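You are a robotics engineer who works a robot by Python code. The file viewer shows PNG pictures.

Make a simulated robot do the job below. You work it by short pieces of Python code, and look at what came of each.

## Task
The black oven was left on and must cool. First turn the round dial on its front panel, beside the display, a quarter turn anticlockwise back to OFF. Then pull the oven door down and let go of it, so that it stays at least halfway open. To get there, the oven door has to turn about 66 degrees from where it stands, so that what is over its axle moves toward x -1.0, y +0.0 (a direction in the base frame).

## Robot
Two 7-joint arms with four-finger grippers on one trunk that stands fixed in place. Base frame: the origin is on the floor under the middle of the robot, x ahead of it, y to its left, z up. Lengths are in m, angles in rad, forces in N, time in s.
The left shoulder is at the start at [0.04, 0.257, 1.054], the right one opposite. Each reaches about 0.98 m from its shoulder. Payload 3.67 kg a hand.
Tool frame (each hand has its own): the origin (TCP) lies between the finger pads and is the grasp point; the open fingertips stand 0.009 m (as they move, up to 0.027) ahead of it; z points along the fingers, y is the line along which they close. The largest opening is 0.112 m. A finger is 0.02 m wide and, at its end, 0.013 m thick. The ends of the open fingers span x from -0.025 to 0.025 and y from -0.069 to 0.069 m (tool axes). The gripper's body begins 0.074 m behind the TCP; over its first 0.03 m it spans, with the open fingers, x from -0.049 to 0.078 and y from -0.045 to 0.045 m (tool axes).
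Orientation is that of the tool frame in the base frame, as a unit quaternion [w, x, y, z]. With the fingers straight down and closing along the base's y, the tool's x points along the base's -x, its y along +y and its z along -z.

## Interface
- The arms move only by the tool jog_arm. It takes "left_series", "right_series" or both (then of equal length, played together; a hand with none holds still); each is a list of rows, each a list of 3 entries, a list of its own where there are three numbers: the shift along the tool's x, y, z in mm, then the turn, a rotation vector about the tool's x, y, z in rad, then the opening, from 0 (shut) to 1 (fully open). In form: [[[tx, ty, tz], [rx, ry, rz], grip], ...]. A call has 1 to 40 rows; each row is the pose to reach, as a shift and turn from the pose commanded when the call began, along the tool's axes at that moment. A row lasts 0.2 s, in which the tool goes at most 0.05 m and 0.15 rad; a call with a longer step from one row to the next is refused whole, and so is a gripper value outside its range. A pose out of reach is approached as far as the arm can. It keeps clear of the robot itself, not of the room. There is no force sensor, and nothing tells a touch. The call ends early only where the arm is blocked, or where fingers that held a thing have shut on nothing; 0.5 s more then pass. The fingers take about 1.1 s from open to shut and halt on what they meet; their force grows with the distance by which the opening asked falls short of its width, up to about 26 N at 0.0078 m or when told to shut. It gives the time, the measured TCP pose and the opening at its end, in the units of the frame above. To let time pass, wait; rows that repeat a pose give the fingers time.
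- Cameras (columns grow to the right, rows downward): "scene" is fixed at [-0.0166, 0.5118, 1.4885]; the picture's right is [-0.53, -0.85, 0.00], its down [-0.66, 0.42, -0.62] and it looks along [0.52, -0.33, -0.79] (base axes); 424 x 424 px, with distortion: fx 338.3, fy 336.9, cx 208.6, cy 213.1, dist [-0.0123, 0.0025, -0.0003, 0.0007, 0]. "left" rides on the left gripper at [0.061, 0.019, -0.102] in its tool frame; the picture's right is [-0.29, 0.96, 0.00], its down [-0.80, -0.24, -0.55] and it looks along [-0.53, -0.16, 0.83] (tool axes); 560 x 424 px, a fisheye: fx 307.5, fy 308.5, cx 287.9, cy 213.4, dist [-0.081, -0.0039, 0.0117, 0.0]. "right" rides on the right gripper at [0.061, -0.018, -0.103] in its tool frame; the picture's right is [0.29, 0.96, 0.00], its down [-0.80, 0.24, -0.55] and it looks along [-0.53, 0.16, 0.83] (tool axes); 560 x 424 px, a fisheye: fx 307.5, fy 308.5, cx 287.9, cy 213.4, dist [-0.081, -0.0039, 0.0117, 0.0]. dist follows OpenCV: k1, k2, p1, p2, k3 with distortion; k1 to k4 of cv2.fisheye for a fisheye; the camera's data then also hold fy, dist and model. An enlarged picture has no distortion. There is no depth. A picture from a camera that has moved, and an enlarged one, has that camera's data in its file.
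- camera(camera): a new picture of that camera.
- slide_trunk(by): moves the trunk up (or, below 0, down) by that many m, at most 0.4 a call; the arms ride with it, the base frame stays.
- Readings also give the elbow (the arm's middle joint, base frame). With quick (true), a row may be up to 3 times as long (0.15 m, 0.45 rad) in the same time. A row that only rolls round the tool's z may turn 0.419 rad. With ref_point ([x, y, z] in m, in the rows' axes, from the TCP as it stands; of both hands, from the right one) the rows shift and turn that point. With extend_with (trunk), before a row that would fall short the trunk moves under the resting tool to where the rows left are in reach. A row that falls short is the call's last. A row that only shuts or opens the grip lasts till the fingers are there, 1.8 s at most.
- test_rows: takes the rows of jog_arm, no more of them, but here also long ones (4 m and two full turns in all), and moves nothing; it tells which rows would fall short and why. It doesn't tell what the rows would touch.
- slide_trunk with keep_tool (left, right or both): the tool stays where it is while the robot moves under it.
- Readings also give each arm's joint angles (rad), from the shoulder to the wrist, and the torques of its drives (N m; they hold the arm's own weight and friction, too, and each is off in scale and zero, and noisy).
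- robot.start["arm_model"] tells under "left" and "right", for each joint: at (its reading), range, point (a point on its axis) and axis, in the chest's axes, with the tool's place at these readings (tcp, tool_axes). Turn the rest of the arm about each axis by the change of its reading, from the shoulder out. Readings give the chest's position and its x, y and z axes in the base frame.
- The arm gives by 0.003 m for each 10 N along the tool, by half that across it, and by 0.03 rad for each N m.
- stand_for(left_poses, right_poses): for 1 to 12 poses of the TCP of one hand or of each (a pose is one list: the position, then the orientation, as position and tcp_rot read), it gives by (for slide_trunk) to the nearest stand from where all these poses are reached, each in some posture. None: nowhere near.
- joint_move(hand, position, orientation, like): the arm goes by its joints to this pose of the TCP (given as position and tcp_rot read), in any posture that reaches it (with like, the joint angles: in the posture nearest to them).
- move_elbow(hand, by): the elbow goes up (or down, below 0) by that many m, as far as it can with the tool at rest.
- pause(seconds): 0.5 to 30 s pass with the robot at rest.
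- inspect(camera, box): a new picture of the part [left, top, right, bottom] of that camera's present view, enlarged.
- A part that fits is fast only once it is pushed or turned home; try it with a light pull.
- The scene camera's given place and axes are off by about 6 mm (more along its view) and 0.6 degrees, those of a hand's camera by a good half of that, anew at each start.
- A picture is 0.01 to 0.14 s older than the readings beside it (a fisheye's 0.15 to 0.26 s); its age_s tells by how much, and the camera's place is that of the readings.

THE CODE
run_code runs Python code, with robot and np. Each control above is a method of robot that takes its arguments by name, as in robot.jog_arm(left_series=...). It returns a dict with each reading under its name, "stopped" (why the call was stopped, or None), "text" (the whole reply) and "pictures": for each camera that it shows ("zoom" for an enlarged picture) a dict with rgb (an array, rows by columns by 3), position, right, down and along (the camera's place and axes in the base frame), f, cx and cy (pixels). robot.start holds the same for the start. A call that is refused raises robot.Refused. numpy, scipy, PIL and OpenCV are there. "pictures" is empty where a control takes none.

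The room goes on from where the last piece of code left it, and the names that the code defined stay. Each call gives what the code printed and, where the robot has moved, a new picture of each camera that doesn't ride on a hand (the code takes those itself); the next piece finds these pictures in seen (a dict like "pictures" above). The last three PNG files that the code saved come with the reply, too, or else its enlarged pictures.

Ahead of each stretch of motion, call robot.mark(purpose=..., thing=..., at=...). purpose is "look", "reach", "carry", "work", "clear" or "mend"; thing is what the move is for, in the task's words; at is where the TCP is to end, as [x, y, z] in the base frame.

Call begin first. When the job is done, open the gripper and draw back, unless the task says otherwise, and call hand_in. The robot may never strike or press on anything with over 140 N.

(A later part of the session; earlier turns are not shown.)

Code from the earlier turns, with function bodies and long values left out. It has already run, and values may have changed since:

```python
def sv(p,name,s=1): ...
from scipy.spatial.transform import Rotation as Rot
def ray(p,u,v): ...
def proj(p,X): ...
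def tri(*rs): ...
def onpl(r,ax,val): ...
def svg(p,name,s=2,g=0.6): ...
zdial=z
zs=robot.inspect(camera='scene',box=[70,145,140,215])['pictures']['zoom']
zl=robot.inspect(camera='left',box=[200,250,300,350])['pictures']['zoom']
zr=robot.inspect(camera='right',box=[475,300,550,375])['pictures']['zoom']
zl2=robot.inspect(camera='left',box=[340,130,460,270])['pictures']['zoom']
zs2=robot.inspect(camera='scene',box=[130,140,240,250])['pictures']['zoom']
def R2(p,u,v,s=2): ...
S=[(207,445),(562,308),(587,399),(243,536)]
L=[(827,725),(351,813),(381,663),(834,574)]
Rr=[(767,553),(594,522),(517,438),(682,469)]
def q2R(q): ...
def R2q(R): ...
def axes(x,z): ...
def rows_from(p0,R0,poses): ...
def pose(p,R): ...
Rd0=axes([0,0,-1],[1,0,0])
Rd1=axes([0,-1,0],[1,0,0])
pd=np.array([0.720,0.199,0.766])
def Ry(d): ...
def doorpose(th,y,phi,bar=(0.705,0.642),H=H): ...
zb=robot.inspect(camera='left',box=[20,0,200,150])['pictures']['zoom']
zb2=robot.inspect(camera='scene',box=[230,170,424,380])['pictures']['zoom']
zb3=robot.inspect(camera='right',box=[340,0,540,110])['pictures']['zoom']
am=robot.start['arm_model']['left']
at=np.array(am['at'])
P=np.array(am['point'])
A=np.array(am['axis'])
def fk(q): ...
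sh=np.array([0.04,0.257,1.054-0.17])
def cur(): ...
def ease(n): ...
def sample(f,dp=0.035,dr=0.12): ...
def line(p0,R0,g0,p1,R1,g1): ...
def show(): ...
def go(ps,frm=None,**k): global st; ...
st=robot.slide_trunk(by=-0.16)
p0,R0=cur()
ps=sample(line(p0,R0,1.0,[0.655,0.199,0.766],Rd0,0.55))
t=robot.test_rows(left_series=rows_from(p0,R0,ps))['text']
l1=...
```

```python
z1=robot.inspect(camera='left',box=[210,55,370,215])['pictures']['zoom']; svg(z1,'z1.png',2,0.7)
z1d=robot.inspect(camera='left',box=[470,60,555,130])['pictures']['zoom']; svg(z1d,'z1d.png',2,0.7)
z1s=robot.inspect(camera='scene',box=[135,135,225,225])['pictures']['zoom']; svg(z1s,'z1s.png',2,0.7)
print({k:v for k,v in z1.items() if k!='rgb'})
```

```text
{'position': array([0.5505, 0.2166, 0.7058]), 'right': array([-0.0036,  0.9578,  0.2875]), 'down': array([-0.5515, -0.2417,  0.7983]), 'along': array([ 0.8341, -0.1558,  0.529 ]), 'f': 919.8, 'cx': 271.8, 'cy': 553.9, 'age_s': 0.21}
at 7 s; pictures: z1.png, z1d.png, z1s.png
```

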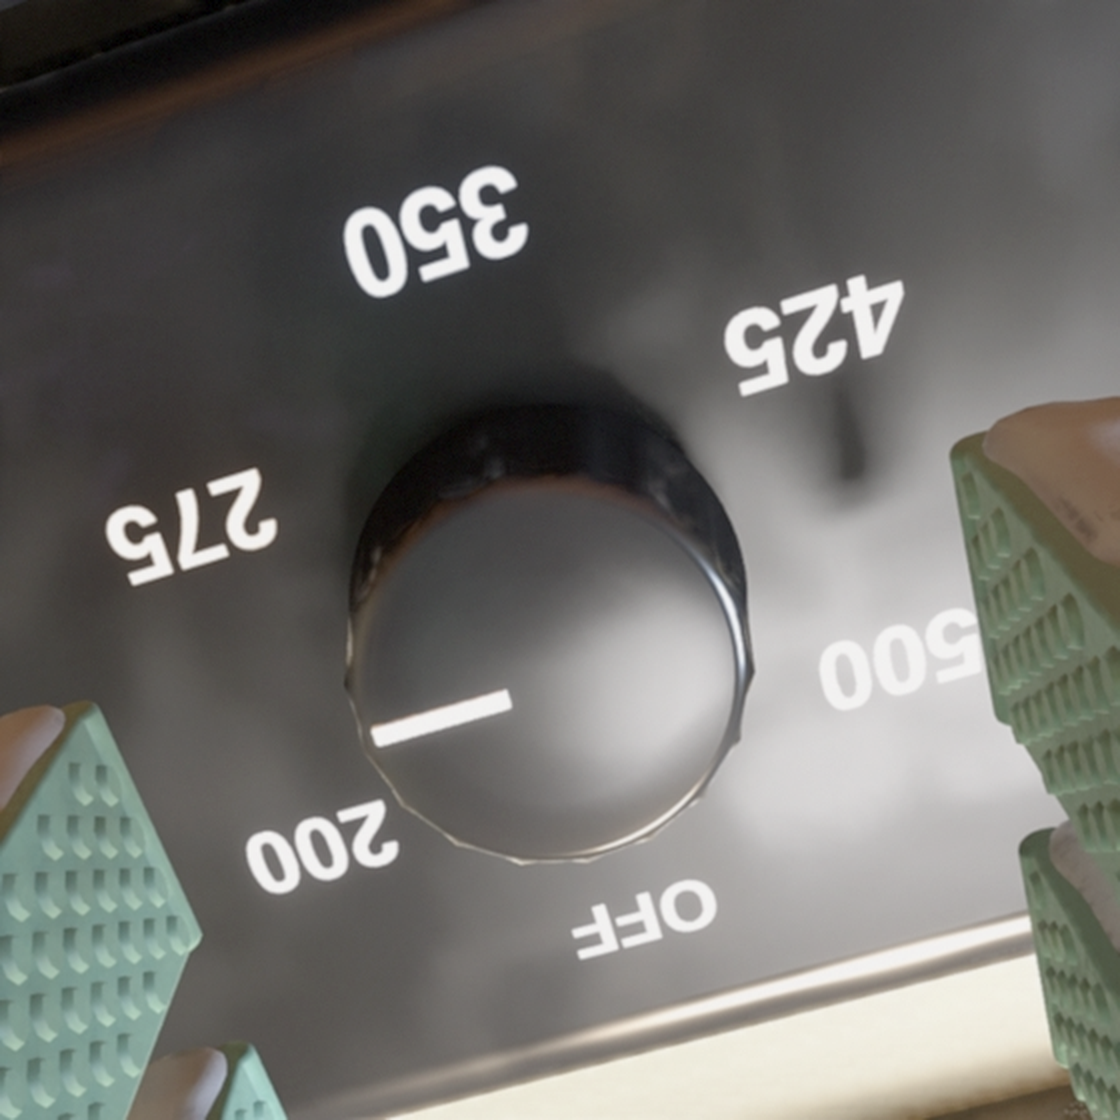

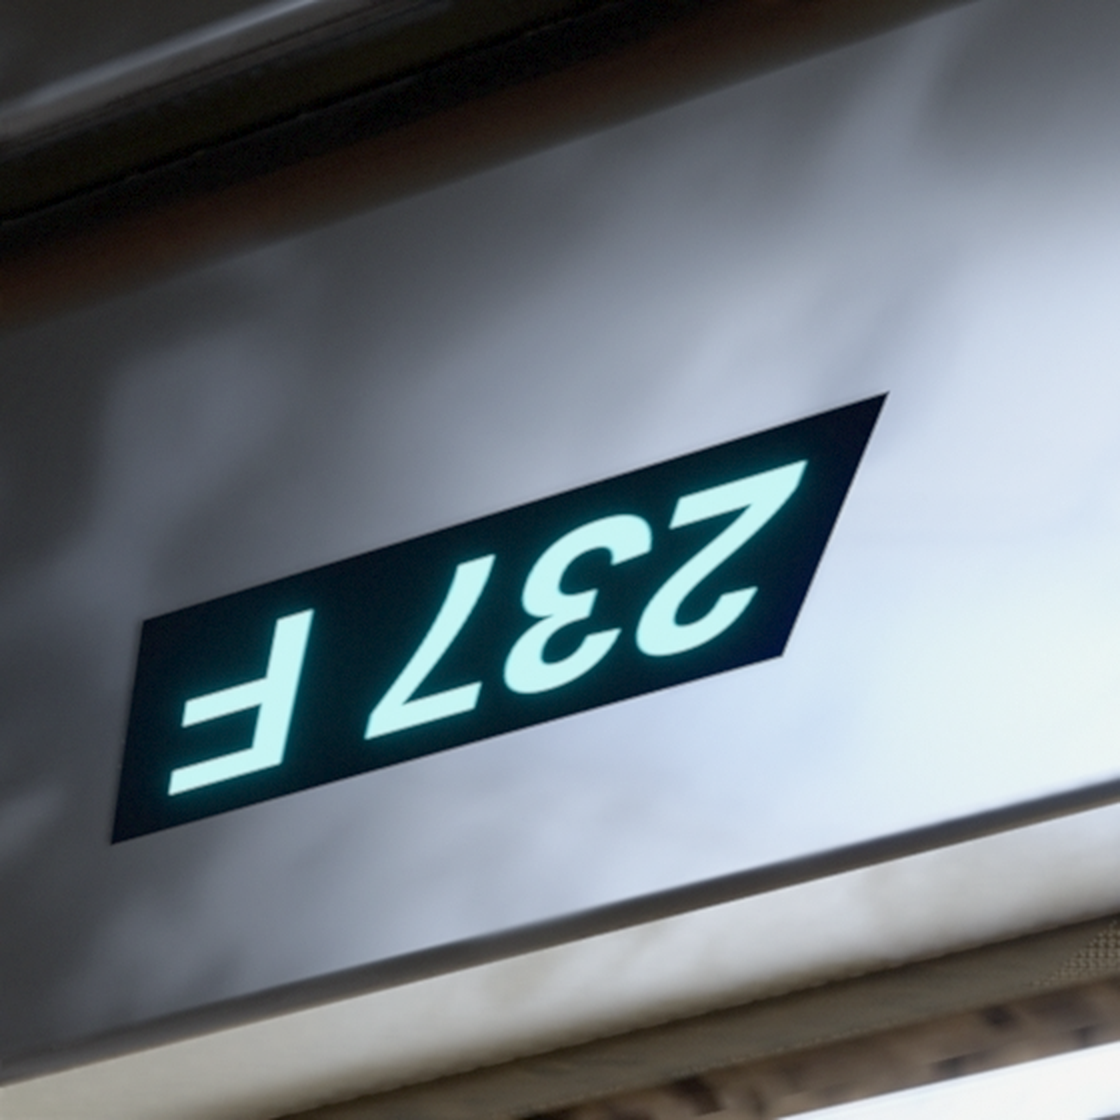

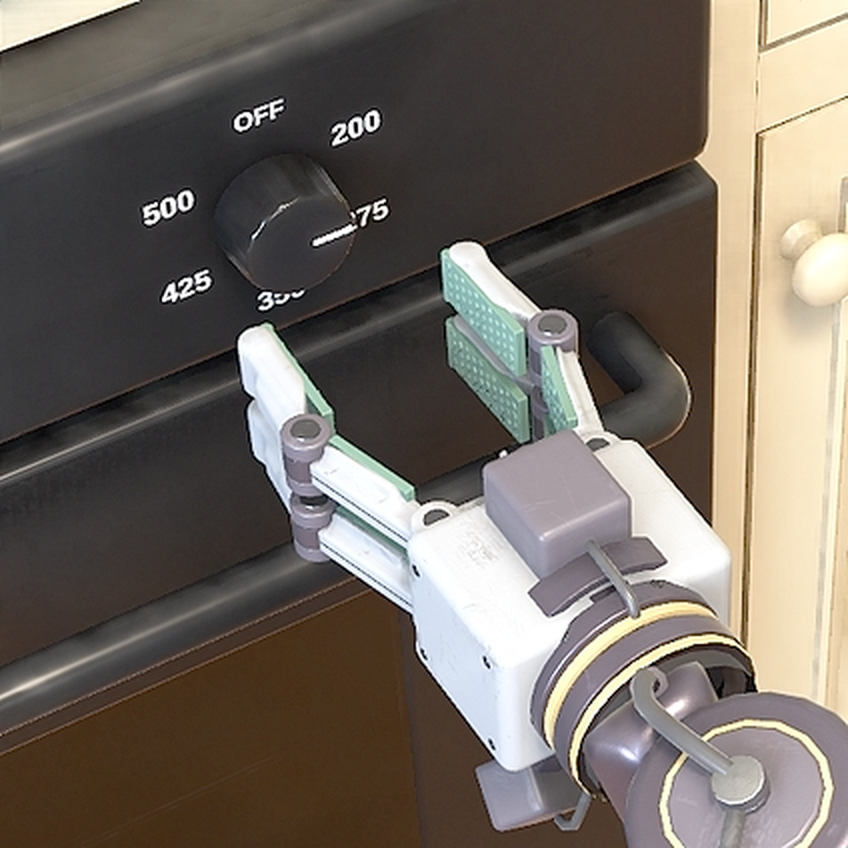

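```python
D=[(782,656),(111,844),(143,621),(889,392)]
for d,b,c in zip(D,L,Rr): print(tri(R2(z1d,*d),R2(zl,*b),R2(zr,*c)),tri(R2(z1d,*d),R2(zl,*b)))
lab={'OFF':((644,919),(317,527)),'200':((322,848),(192,454)),'275':((192,527),(115,347)),'350':((436,232),(150,311)),'mi':((510,699),(269,379)),'mo':((374,738),(235,373))}
for n,(a,c) in lab.items(): print(n,tri(R2(z1,*a),R2(zr,*c)),onpl(R2(z1,*a),0,0.751),onpl(R2(z1,*a),0,0.729))
print('425',onpl(R2(z1,814,335),0,0.751))
rim=[(346,685),(402,806),(459,846),(522,863),(590,861),(651,838),(703,796),(739,740),(753,670),(530,478),(400,540),(680,535)]
for x in (0.727,0.730):
    pts=np.array([onpl(R2(z1,*a),0,x)[1:] for a in rim])
    s=np.linalg.lstsq(np.c_[2*pts,np.ones(len(pts))],(pts**2).sum(1),rcond=None)[0];print(x,s[:2],np.sqrt(s[2]+s[0]**2+s[1]**2))
p,R=cur()
def tool_ray(r): return R.inv().apply(r[0]-p),R.inv().apply(r[1])
for a,sg in [((95,703),-1),((201,938),-1),((252,1045),-1),((951,448),1),((997,720),1),((1019,845),1)]:
    print(onpl(tool_ray(R2(z1,*a)),1,sg*0.0306))
for a,sg in [((432,298),-1),((463,369),-1),((480,408),-1),((506,466),-1),((705,220),1),((720,302),1),((731,342),1),((740,405),1)]:
    print(onpl(tool_ray(R2(l1,*a)),1,sg*0.0306))
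```

```text
(array([0.7499, 0.4445, 0.7874]), [0.0017084006837150942, 0.0007544113714009002, 0.00172864310761455]) (array([0.7495, 0.4451, 0.7886]), [0.0007064757468281338, 0.0007064757468281831])
(array([0.75  , 0.3546, 0.7872]), [0.001927081908480826, 0.001073430952900331, 0.0015281826164223143]) (array([0.7496, 0.3552, 0.7883]), [0.001202330920028837, 0.001202330920028874])
(array([0.7499, 0.3548, 0.7557]), [0.0017958481376112946, 0.0010684549033534363, 0.0012700295551196002]) (array([0.7496, 0.3553, 0.7566]), [0.0012382217434693387, 0.0012382217434697077])
(array([0.7498, 0.4445, 0.7557]), [0.0016888149507564743, 0.0006880851319499357, 0.0016012570846781263]) (array([0.7494, 0.4451, 0.7568]), [0.0007723417511432312, 0.0007723417511431706])
OFF (array([0.7499, 0.1983, 0.8081]), [0.001295523509915835, 0.001295523509915797]) [0.751  0.1988 0.8099] [0.729  0.2008 0.7985]
200 (array([0.751 , 0.1638, 0.7881]), [0.0015700897540533837, 0.001570089754053194]) [0.751  0.1645 0.7896] [0.729  0.1702 0.7804]
275 (array([0.7511, 0.1636, 0.7485]), [0.0015570352060666325, 0.0015570352060665898]) [0.751  0.1644 0.7499] [0.729  0.1701 0.745 ]
350 (array([0.7507, 0.1981, 0.7283]), [0.0017437301853826497, 0.0017437301853826565]) [0.751  0.1989 0.7299] [0.729  0.2008 0.7273]
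mi (array([0.7268, 0.1939, 0.7684]), [0.001312734795528726, 0.0013127347955285368]) [0.751  0.1915 0.7783] [0.729  0.1943 0.7704]
mo (array([0.7274, 0.1793, 0.7683]), [0.0015379343076170828, 0.0015379343076169574]) [0.751  0.1751 0.7783] [0.729  0.1796 0.7703]
425 [0.751  0.2328 0.7501]
0.727 [0.1986 0.7692] 0.02004464759737751
0.73 [0.1983 0.7703] 0.020385349822819154
[ 0.02   -0.0306  0.0331]
[-0.0011 -0.0306  0.0328]
[-0.0123 -0.0306  0.0333]
[ 0.031   0.0306 -0.0037]
[ 0.0154  0.0306 -0.0034]
[ 0.0074  0.0306 -0.0036]
[ 0.02   -0.0306  0.0325]
[-0.0006 -0.0306  0.033 ]
[-0.0126 -0.0306  0.0329]
[-0.0322 -0.0306  0.0329]
[ 0.0316  0.0306 -0.0058]
[ 0.0146  0.0306 -0.0014]
[ 0.0083  0.0306 -0.0054]
[-0.0076  0.0306 -0.002 ]
at 7 s; pictures: none, as the robot has not moved
```

```python
pd=np.array([0.719,0.1968,0.7667])
robot.mark(purpose='reach',thing='round dial on the oven',at=pd.tolist())
p0,R0=cur()
ps=sample(line(p0,R0,0.55,pd,Rd0,0.55),dp=0.022)
ps+=[(pd,Rd0,0.2)]
go(ps)
l2=robot.camera(camera='left')['pictures']['left']; svg(l2,'l2.png',2,0.7)
z2s=robot.inspect(camera='scene',box=[135,130,215,210])['pictures']['zoom']; svg(z2s,'z2s.png',2,0.7)
```

```text
stopped None
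t 9.0
left_position [0.7207, 0.1947, 0.7671]
left_tcp_rot [0.71, 0.004, 0.704, -0.001]
left_width 0.0409
left_joint angles [0.632, 0.74, -0.785, 1.951, -0.394, -0.883, 1.246]
left_joint torques [18.17, 6.08, 13.59, 7.48, -1.66, 0.14, 0.12]
left_elbow [0.2215, 0.474, 0.6863]
chest position [0.0038, -0.0006, 0.8935]
trunk travel left (down, up) [-0.014, 0.5]
at 9 s; pictures: scene, l2.png, z2s.png
```

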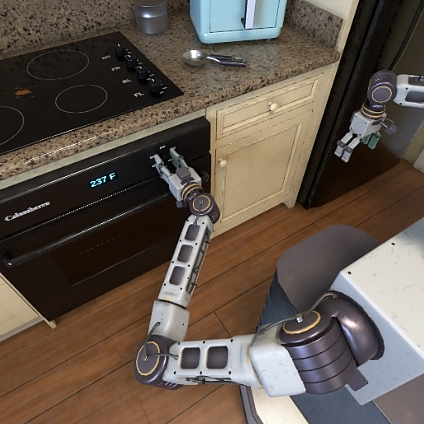

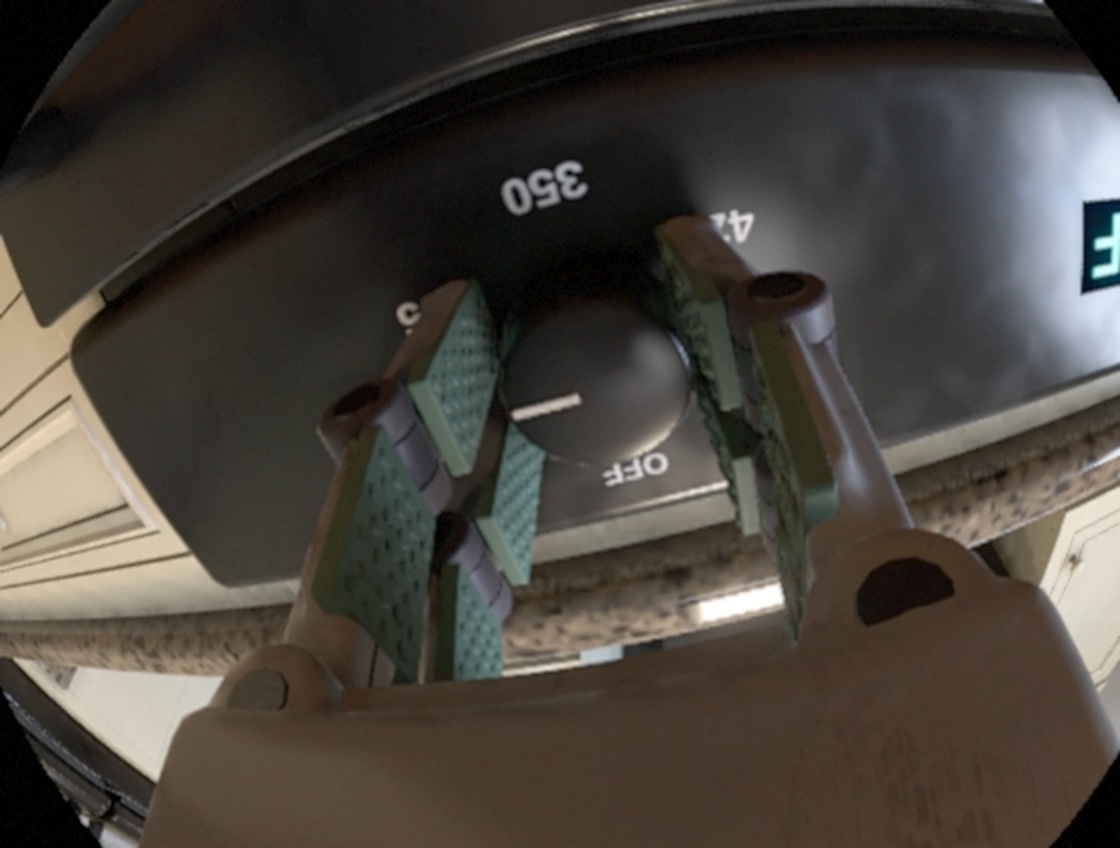

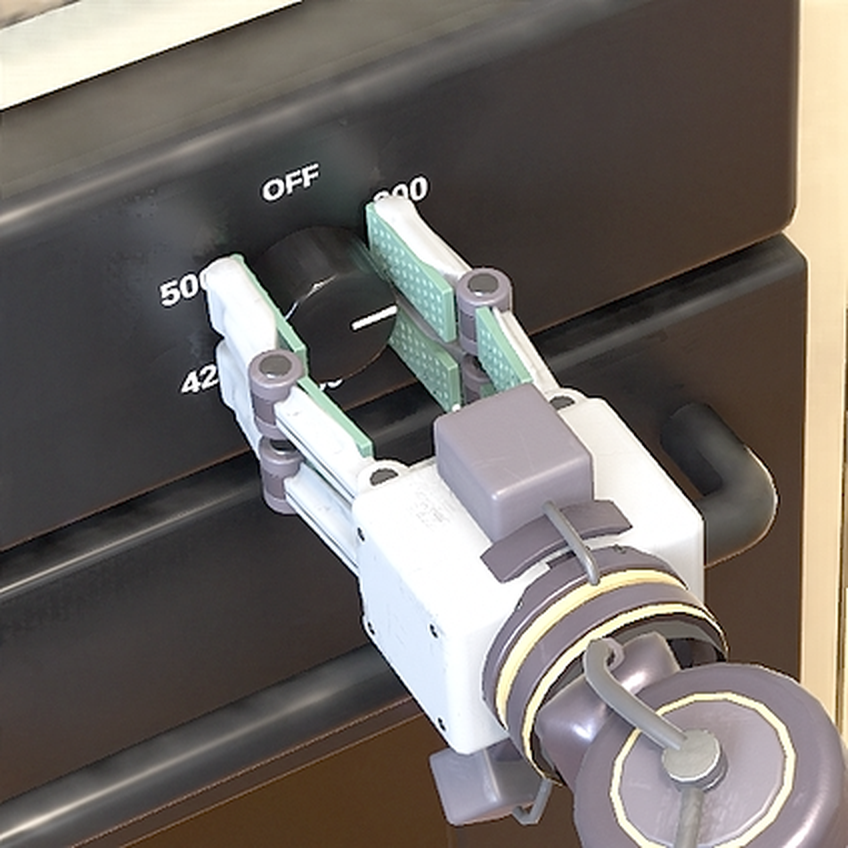

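```python
rows=[[[0,0,0],[0,0,float(-np.pi/2*s)],0.2] for s in ease(12)]
t=robot.test_rows(left_series=rows)['text'];print(t)
if 'fall short' not in t:
    robot.mark(purpose='work',thing='round dial on the oven',at=pd.tolist())
    st=robot.jog_arm(left_series=rows);show()
    l3=robot.camera(camera='left')['pictures']['left']; svg(l3,'l3.png',2,0.7)
    z3s=robot.inspect(camera='scene',box=[135,130,215,210])['pictures']['zoom']; svg(z3s,'z3s.png',2,0.7)
    z3=robot.inspect(camera='left',box=[190,75,400,285])['pictures']['zoom']; svg(z3,'z3.png',2,0.7)
```

```text
every row is in reach
stopped None
t 11.7
left_position [0.7206, 0.1947, 0.7674]
left_tcp_rot [0.502, -0.495, 0.502, -0.501]
left_width 0.0409
left_joint angles [0.314, 0.286, -0.318, 1.953, -0.332, -0.705, 2.185]
left_joint torques [15.09, 3.81, 7.37, 11.12, -0.84, 1.1, 0.3]
left_elbow [0.1744, 0.3477, 0.5805]
chest position [0.0036, -0.001, 0.8924]
trunk travel left (down, up) [-0.014, 0.5]
at 12 s; pictures: scene, l3.png, z3s.png, z3.png
```

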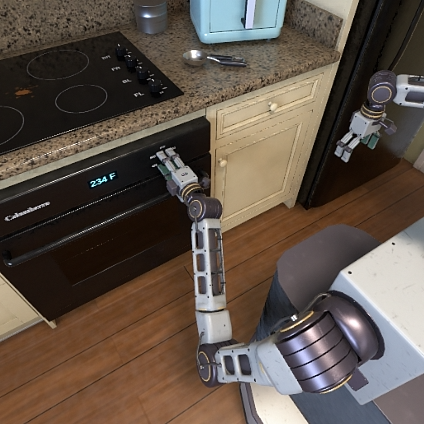

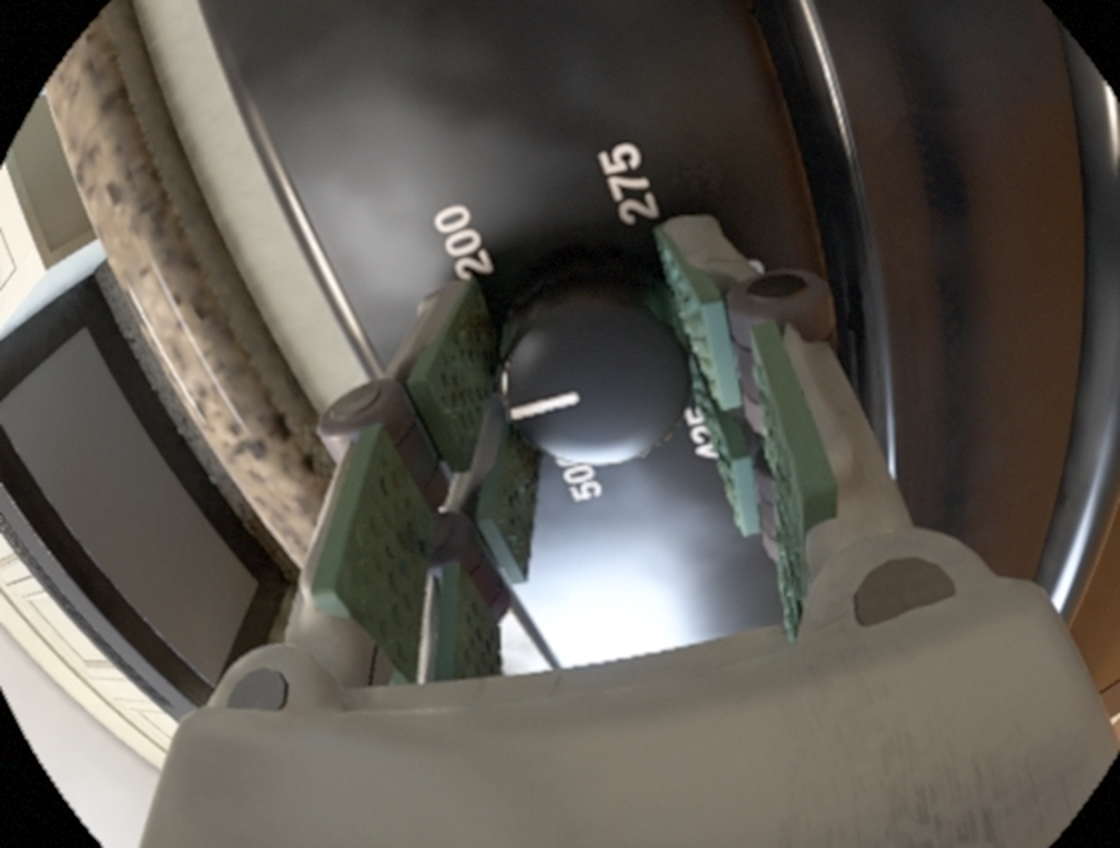

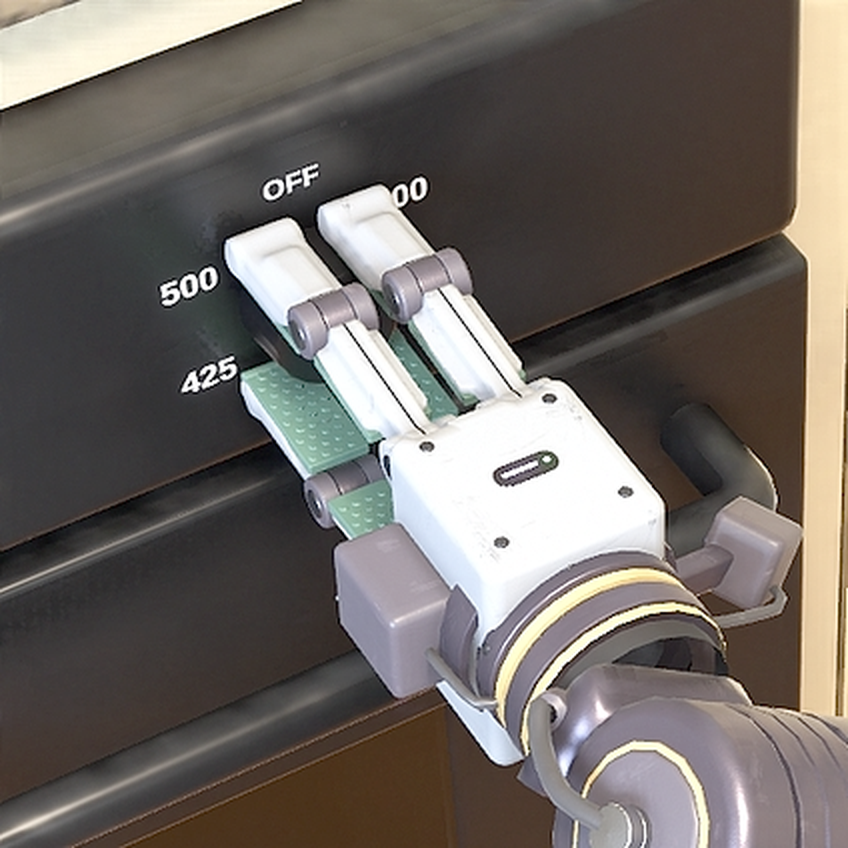

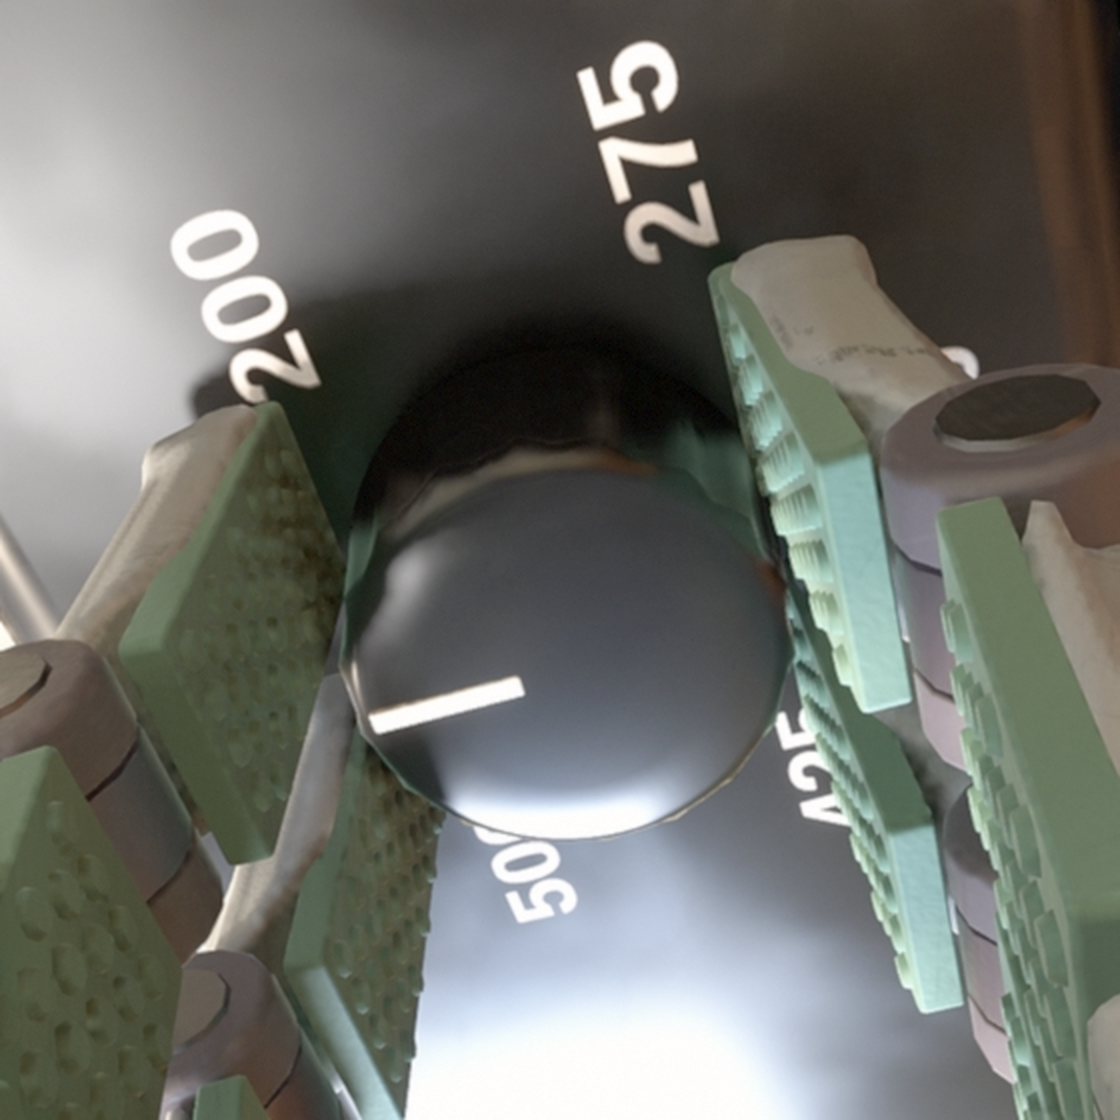

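```python
a=onpl(R2(z3,523,686),0,0.727);b=onpl(R2(z3,373,724),0,0.727);print(a,b,'mark from up (deg, + = clockwise)',np.degrees(np.arctan2(-(b-a)[1],(b-a)[2])))
from scipy.optimize import least_squares
cor=[]
for s_,d,b_,c in zip(S,D,L,Rr): cor.append((R2(zs,*s_),tri(R2(z1d,*d),R2(zl,*b_),R2(zr,*c))[0]))
for n,a in [('OFF',(393,269)),('200',(518,284)),('mi',(464,434)),('mo',(513,414))]: cor.append((R2(zdial,*a),tri(R2(z1,*lab[n][0]),R2(zr,*lab[n][1]))[0]))
zs3=robot.inspect(camera='scene',box=[0,225,115,340])['pictures']['zoom']; svg(zs3,'zs3.png',2,0.6)
zs4=robot.inspect(camera='scene',box=[150,185,230,265])['pictures']['zoom']; svg(zs4,'zs4.png',2,0.6)
r2=robot.camera(camera='right')['pictures']['right']; svg(r2,'r2.png',2,0.6)
p0,R0=cur()
for y in (0.42,0.47):
  for ph0,ph1 in ((40,60),(55,60)):
    pb,Rb=doorpose(0,y,ph0)
    ps=[(p0-[0.06,0,0],Rd1,0.55),(pb-Rb.apply([0,0,0.07]),Rb,0.45)]+[(*doorpose(t,y,ph0+(ph1-ph0)*t/70),0.45) for t in (0,10,20,30,40,50,60,70)]
    ps+=[(ps[-1][0]-ps[-1][1].apply([0,0,0.08]),ps[-1][1],0.45)]
    print(y,ph0,robot.test_rows(left_series=rows_from(p0,R0,ps))['text'])
```

```text
[0.727  0.1968 0.7673] [0.727  0.1967 0.7818] mark from up (deg, + = clockwise) 0.5903998859950029
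0.42 40 every row is in reach
0.42 55 every row is in reach
0.47 40 every row is in reach
0.47 55 every row is in reach
at 12 s; pictures: scene, zs3.png, zs4.png, r2.png
```

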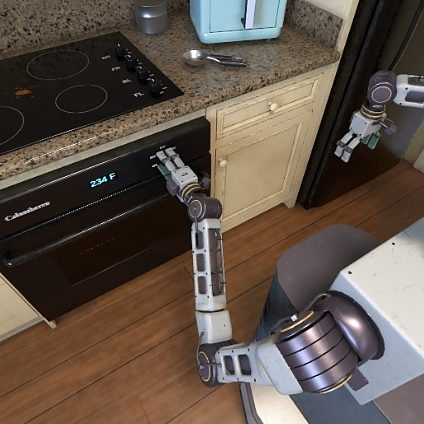

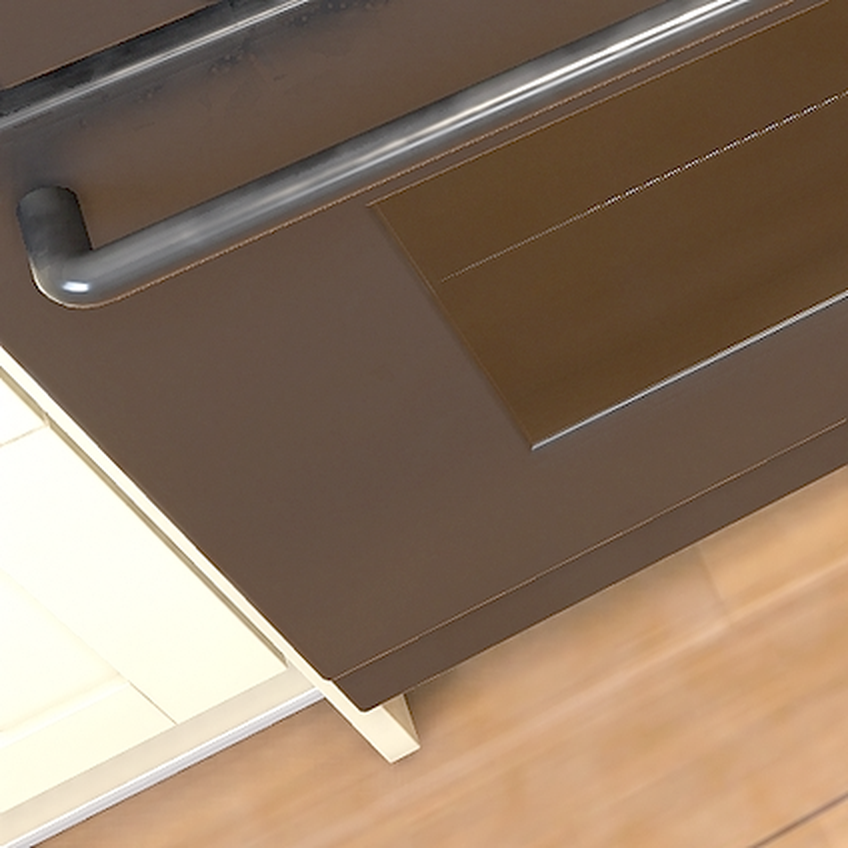

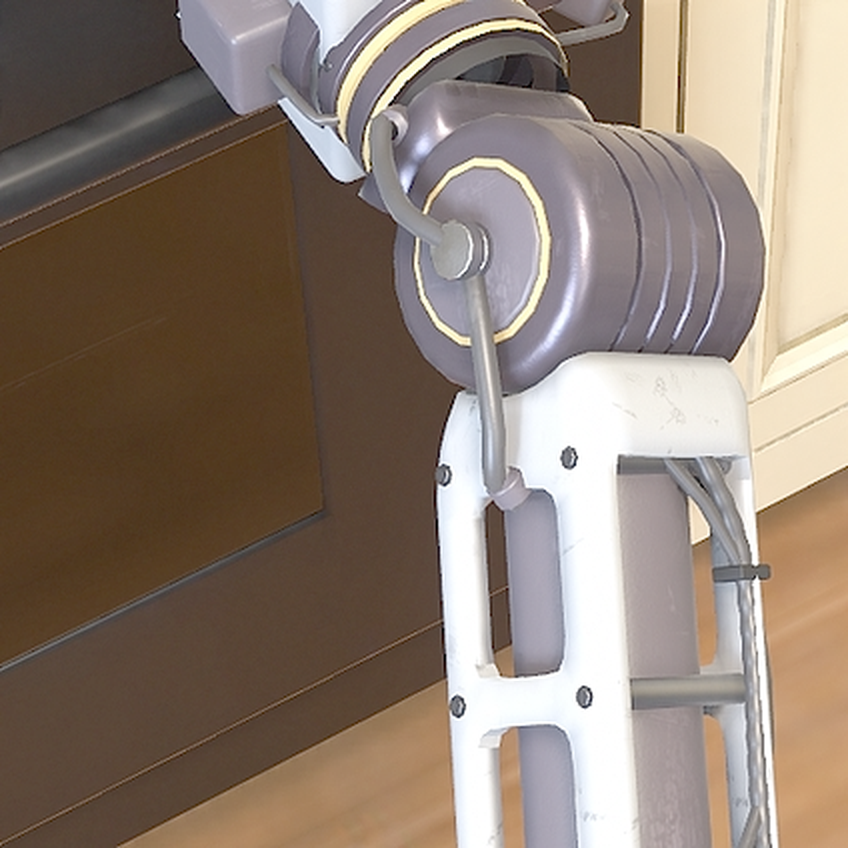

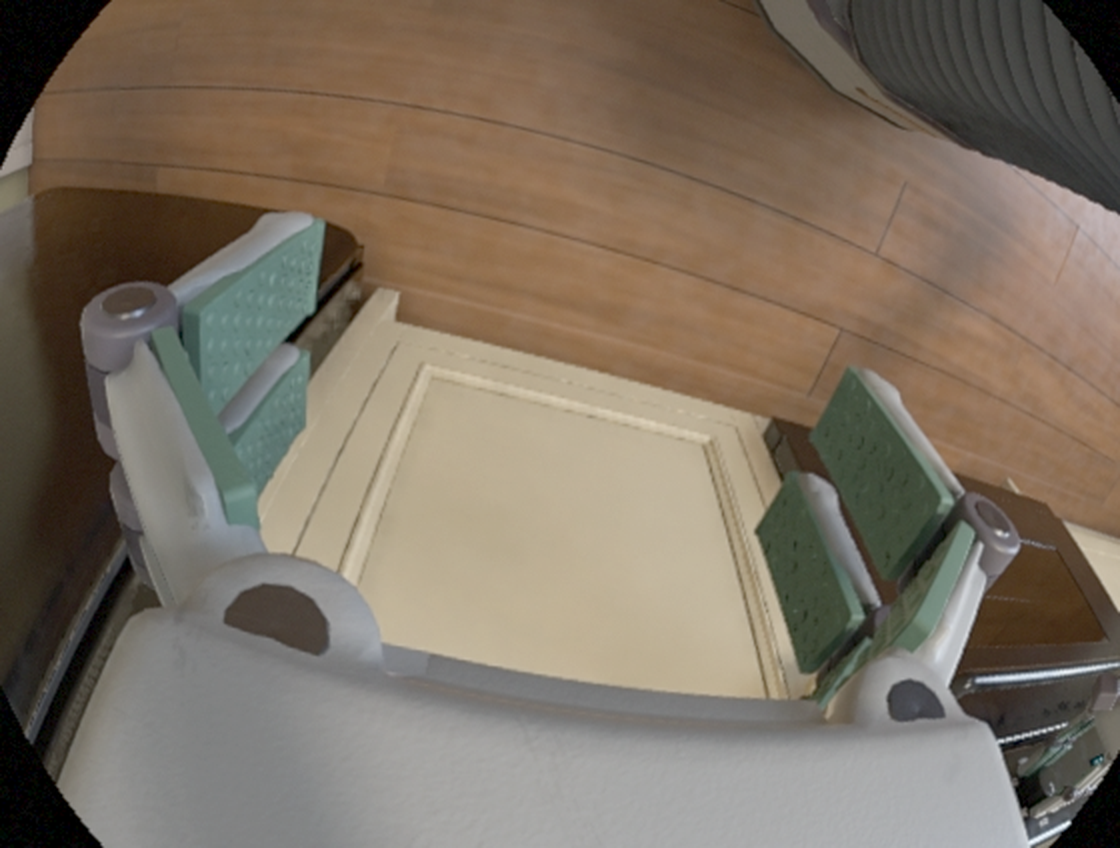

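```python
zr2=robot.inspect(camera='right',box=[365,195,425,255])['pictures']['zoom']; svg(zr2,'zr2.png',2,0.6)
zr3=robot.inspect(camera='right',box=[470,230,560,350])['pictures']['zoom']; svg(zr3,'zr3.png',2,0.6)
```

```text
at 12 s; pictures: zr2.png, zr3.png
```

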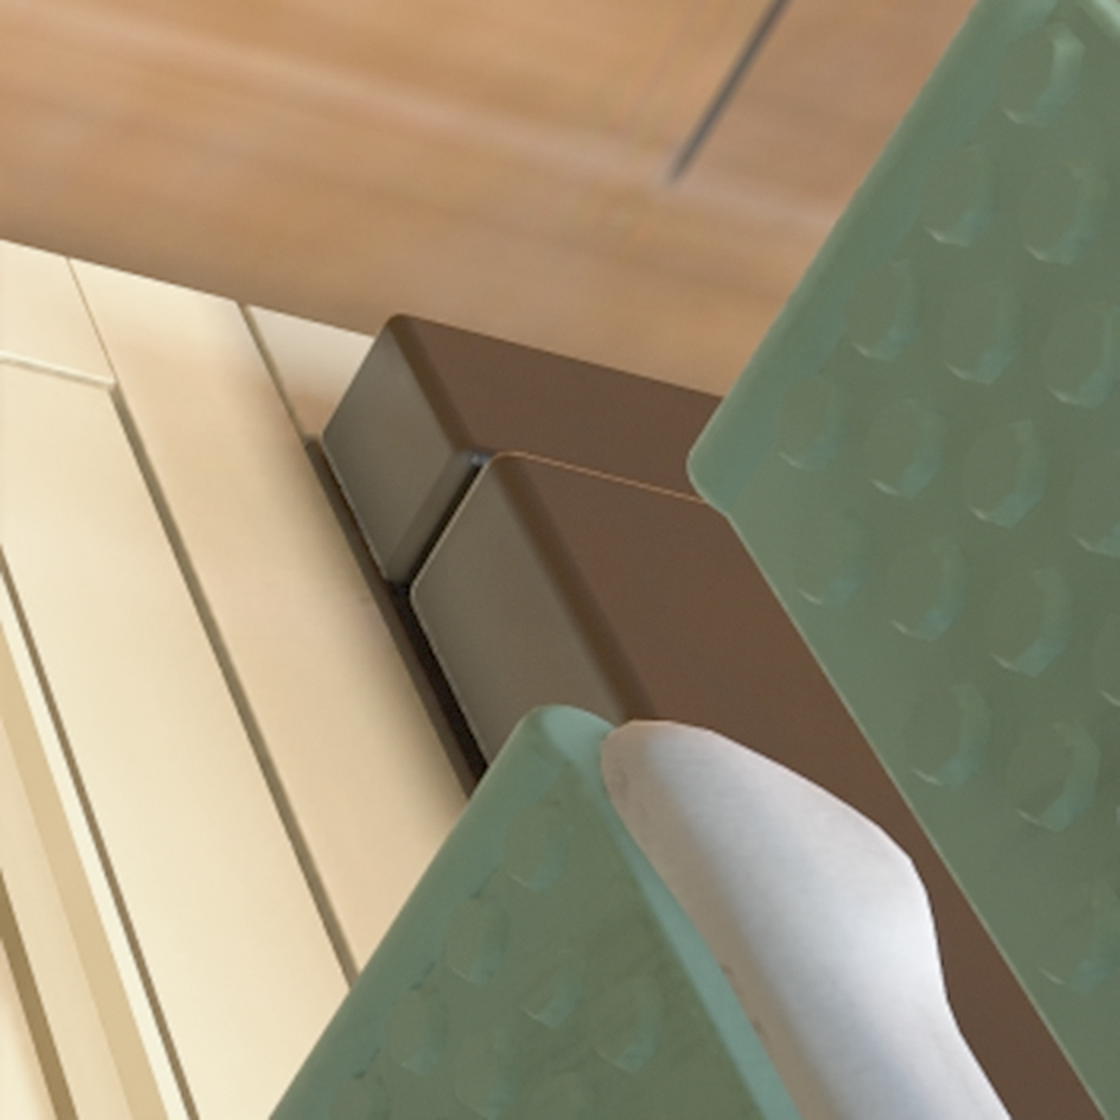

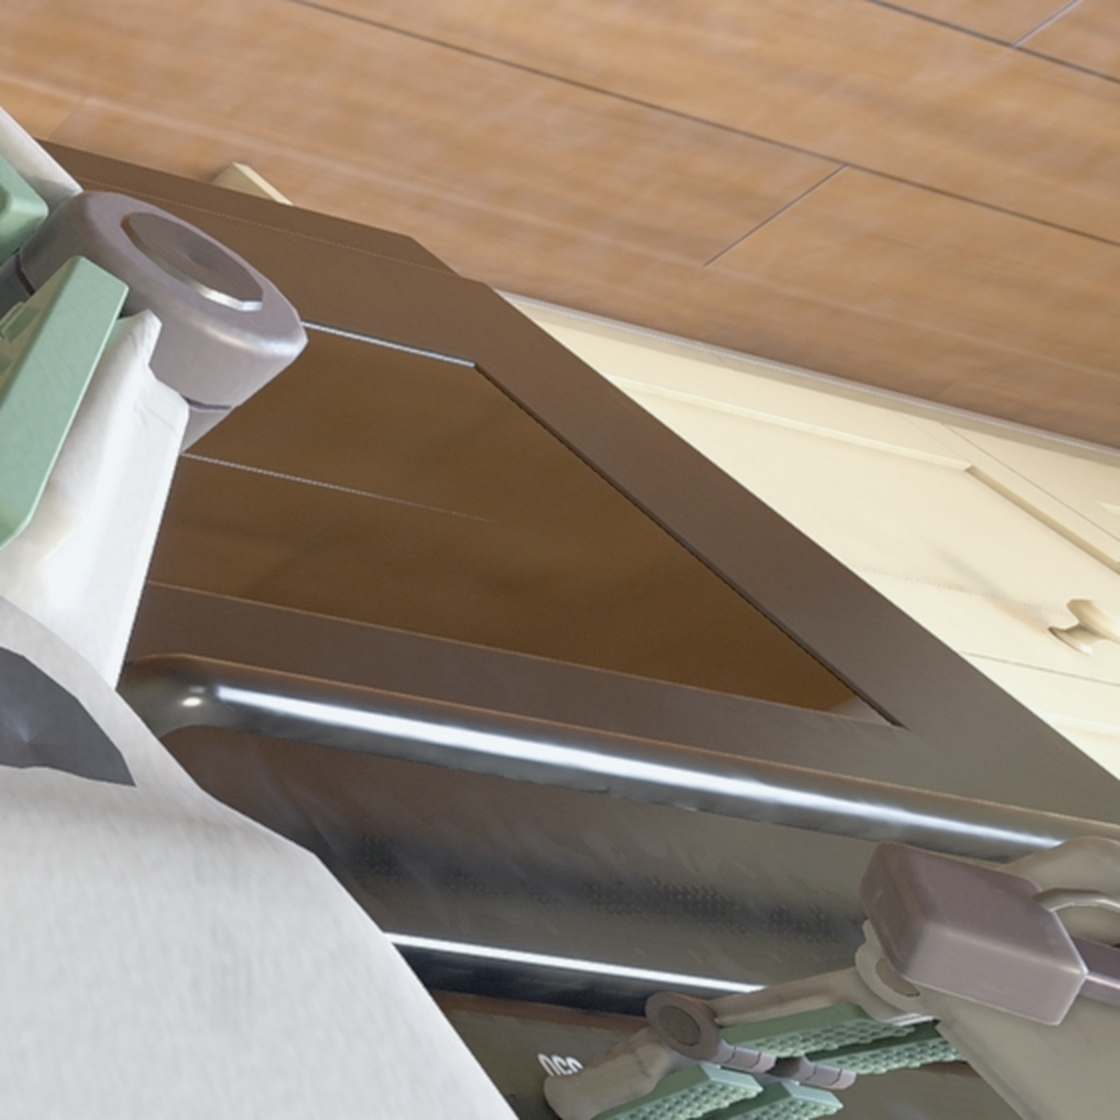

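```python
c=onpl(R2(zr2,503,452),0,0.751);print('BR',c,'back',onpl(R2(zr2,411,597),1,c[1]))
BL=tri(R2(zr3,483,282),R2(zl2,345,204));print('BL',BL)
WBL=tri(R2(zr3,474,364),R2(zl2,62,401));print('WBL',WBL)
cor+=[(R2(zs3,328,680),BL[0]),(R2(zs3,533,448),WBL[0]),(R2(zs2,612,728),c),(R2(zs3,370,205),onpl(R2(zr3,903,726),0,0.7505))]
def fix(r,x): return r[0]+x[:3],Rot.from_rotvec(x[3:]).apply(r[1])
def res(x):
    out=[np.cross(X-fix(r_,x)[0],fix(r_,x)[1])/0.002 for r_,X in cor]
    return np.concatenate(out+[x[:3]/0.008,x[3:]/0.012])
so=least_squares(res,np.zeros(6));xs=so.x;print(xs,np.abs(so.fun).max())
def RS(p,u,v,s=2): return fix(R2(p,u,v,s),xs)
print('elbow',tri(RS(zs3,68,278),R2(zl2,568,690),R2(zr,962,275)))
YH=0.45;PH=50
bar=np.array([0.705,YH,0.643])
Rb=Ry(PH)*Rd1
pre=bar-Rb.apply([0,0,0.075])
p0,R0=cur()
def bez(Ps,s):
    Ps=[np.array(a,float) for a in Ps]
    while len(Ps)>1: Ps=[a+(b-a)*s for a,b in zip(Ps,Ps[1:])]
    return Ps[0]
pa=p0-[0.035,0,0]
ps=[(p0,R0,0.55),(p0-[0.006,0,0],R0,0.55),(p0-[0.019,0,0],R0,0.55),(pa,R0,0.55)]
rv=(R0.inv()*Rb).as_rotvec()
v=np.array([2.2,2.6,3,3,3,3,3,3,3,3,2.5,1.8,1]);ss=np.cumsum(v)/v.sum()
for s in ss:
    e=s*s*(3-2*s)
    ps.append((bez([pa,pa-[0.085,0,0],pre+[-0.035,-0.03,0.04],pre],s),R0*Rot.from_rotvec(rv*e),0.55+(0.40-0.55)*e))
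print([round(float(np.linalg.norm(b[0]-a[0])),3) for a,b in zip(ps,ps[1:])])
t=robot.test_rows(left_series=rows_from(p0,R0,ps))['text'];print(t)
if 'fall short' not in t:
    robot.mark(purpose='clear',thing='round dial on the oven',at=pa.tolist())
    go(ps[:4],frm=(p0,R0))
    robot.mark(purpose='reach',thing='oven door handle',at=bar.tolist())
    go(ps[4:],frm=(pa,R0))
    l4=robot.camera(camera='left')['pictures']['left']; svg(l4,'l4.png',2,0.6)
    z4s=robot.inspect(camera='scene',box=[130,125,200,195])['pictures']['zoom']; svg(z4s,'z4s.png',2,0.8)
```

```text
BR [0.751  0.0157 0.2091] back [0.7876 0.0157 0.2078]
BL (array([0.7518, 0.7826, 0.2047]), [0.0026135694977606487, 0.002613569497760738])
WBL (array([0.7511, 0.6346, 0.3228]), [0.0016263604100134744, 0.001626360410013345])
[-0.0063  0.0038  0.0066 -0.0151 -0.0095  0.0049] 1.8288286269007303
elbow (array([0.7066, 0.7338, 0.6434]), [0.001709228565495781, 0.002234342230925023, 0.0025061444151991])
[0.006, 0.013, 0.016, 0.015, 0.018, 0.022, 0.026, 0.029, 0.032, 0.032, 0.032, 0.03, 0.027, 0.019, 0.011, 0.006]
every row is in reach
stopped None
t 13.2
left_position [0.6846, 0.1952, 0.7672]
left_tcp_rot [0.501, -0.5, 0.5, -0.499]
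left_width 0.0616
left_joint angles [0.234, 0.3, -0.312, 2.066, -0.354, -0.752, 2.196]
left_joint torques [15.31, 2.38, 6.03, 10.9, -0.94, 1.52, 0.17]
left_elbow [0.1477, 0.3508, 0.5705]
chest position [0.0033, -0.0008, 0.892]
trunk travel left (down, up) [-0.014, 0.5]
stopped None
t 16.8
left_position [0.6553, 0.4498, 0.7018]
left_tcp_rot [-0.24, 0.665, -0.664, 0.243]
left_width 0.0456
left_joint angles [0.387, 0.77, 0.005, 1.838, 0.733, -1.456, 1.758]
left_joint torques [16.65, 13.76, 10.78, 8.33, -0.41, 1.05, 0.16]
left_elbow [0.1622, 0.5025, 0.6718]
chest position [0.0034, 0.0003, 0.8936]
trunk travel left (down, up) [-0.014, 0.5]
at 17 s; pictures: scene, l4.png, z4s.png
```

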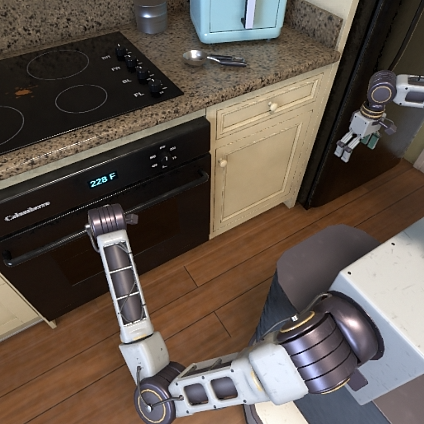

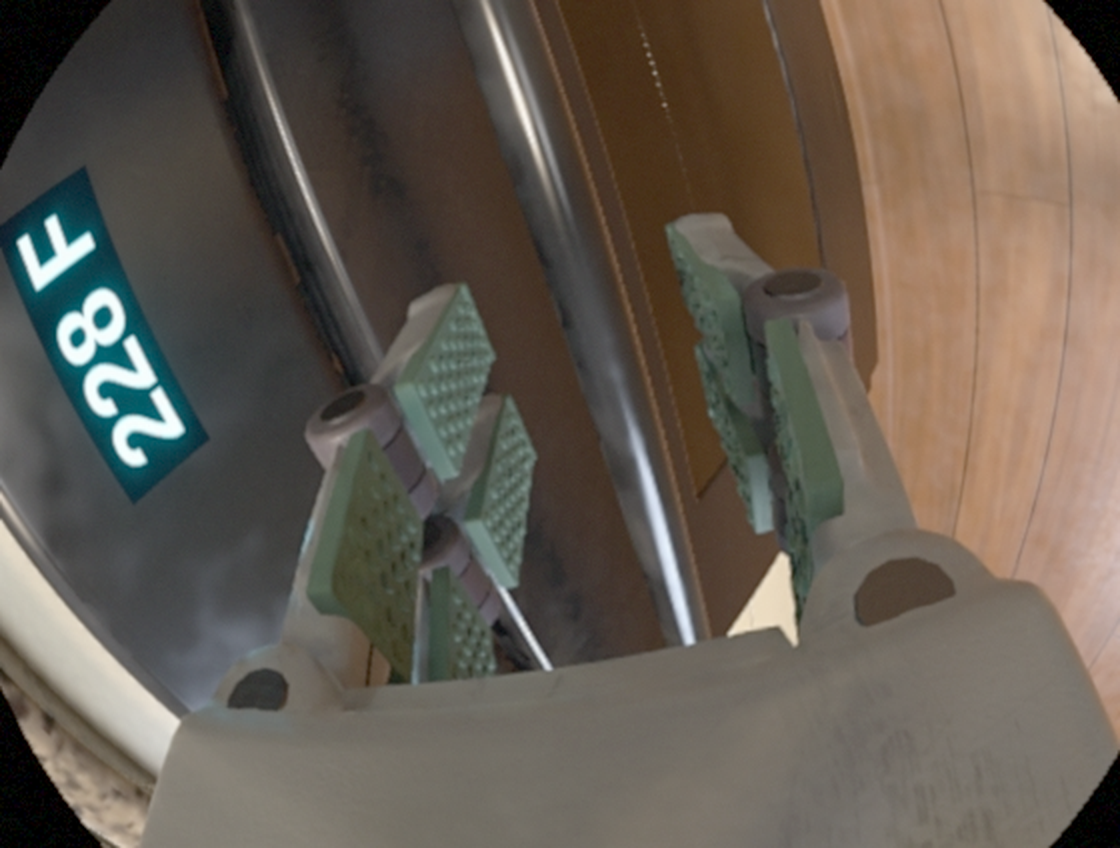

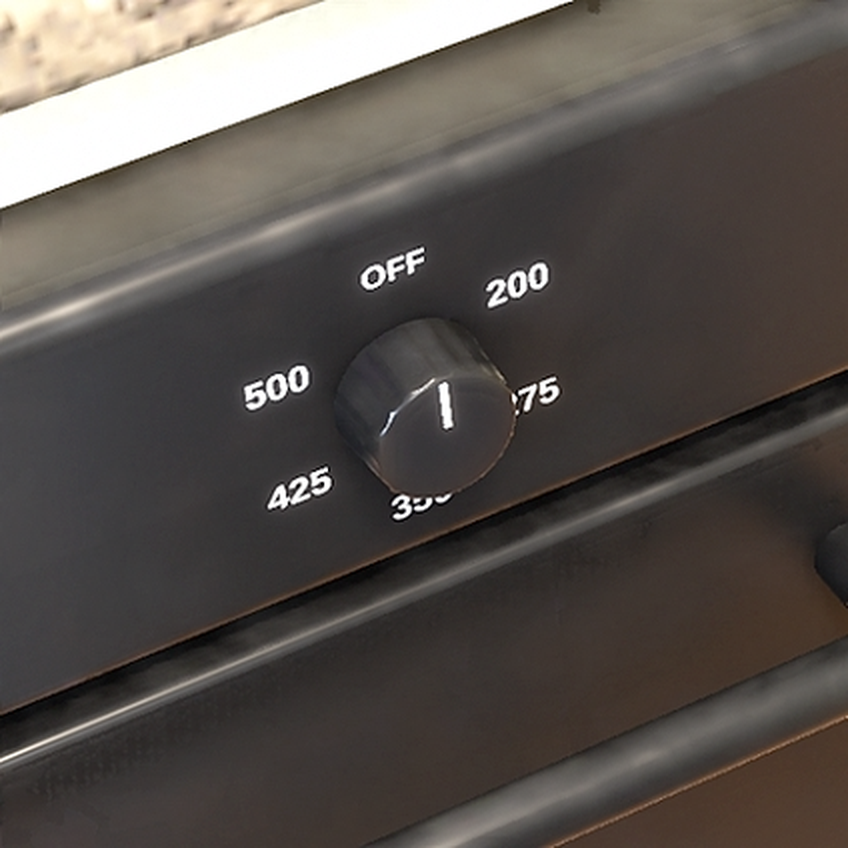

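```python
a=onpl(RS(z4s,448,429),0,0.727);b=onpl(RS(z4s,443,383),0,0.727);print('mark',np.degrees(np.arctan2(-(b-a)[1],(b-a)[2])))
sil=[R2(l4,*a) for a in [(453,0),(560,325),(665,640),(531,0),(632,320),(708,635)]]+[R2(zl2,*a) for a in [(0,772),(0,846),(400,678),(400,754)]]+[R2(l3,*a) for a in [(1083,200),(1037,592),(1068,612)]]+[R2(zr3,*a) for a in [(500,704),(500,775)]]
def dist2(r_,c):
    o=r_[0][[0,2]];d=r_[1][[0,2]];d=d/np.linalg.norm(d);w=c-o
    return abs(w[0]*d[1]-w[1]*d[0])
so=least_squares(lambda x:[dist2(r_,x[:2])-x[2] for r_ in sil],[0.705,0.643,0.01]);print(so.x,so.fun)
p,R=cur();print(R.inv().apply(np.array([so.x[0],YH,so.x[1]])-p))
```

```text
mark 0.3704401956955722
[0.7017 0.6426 0.0102] [-0.0012  0.0003  0.0002  0.0015  0.0014  0.0003 -0.0026  0.0023 -0.0028
  0.0024 -0.0002 -0.0066  0.0009  0.0011  0.0028]
[-0.0005  0.0025  0.0752]
at 17 s; pictures: none, as the robot has not moved
```

```python
p0,R0=cur()
pg=p0+R0.apply([0,0,0.069])
robot.mark(purpose='reach',thing='oven door handle',at=pg.tolist())
ps=sample(line(p0,R0,0.40,pg,R0,0.40),dp=0.023)+[(pg,R0,0.0)]
go(ps)
l5=robot.camera(camera='left')['pictures']['left']; svg(l5,'l5.png',2,0.6)
st5=st
```

```text
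stopped None
t 18.9
left_position [0.7011, 0.4492, 0.6488]
left_tcp_rot [-0.242, 0.664, -0.664, 0.243]
left_width 0.0212
left_joint angles [0.449, 0.7, -0.087, 1.665, 0.665, -1.333, 1.703]
left_joint torques [15.94, 13.13, 10.03, 8.13, -0.18, -0.14, 0.13]
left_elbow [0.1898, 0.4811, 0.6649]
chest position [0.0038, 0.0001, 0.8936]
trunk travel left (down, up) [-0.014, 0.5]
at 19 s; pictures: scene, l5.png
```

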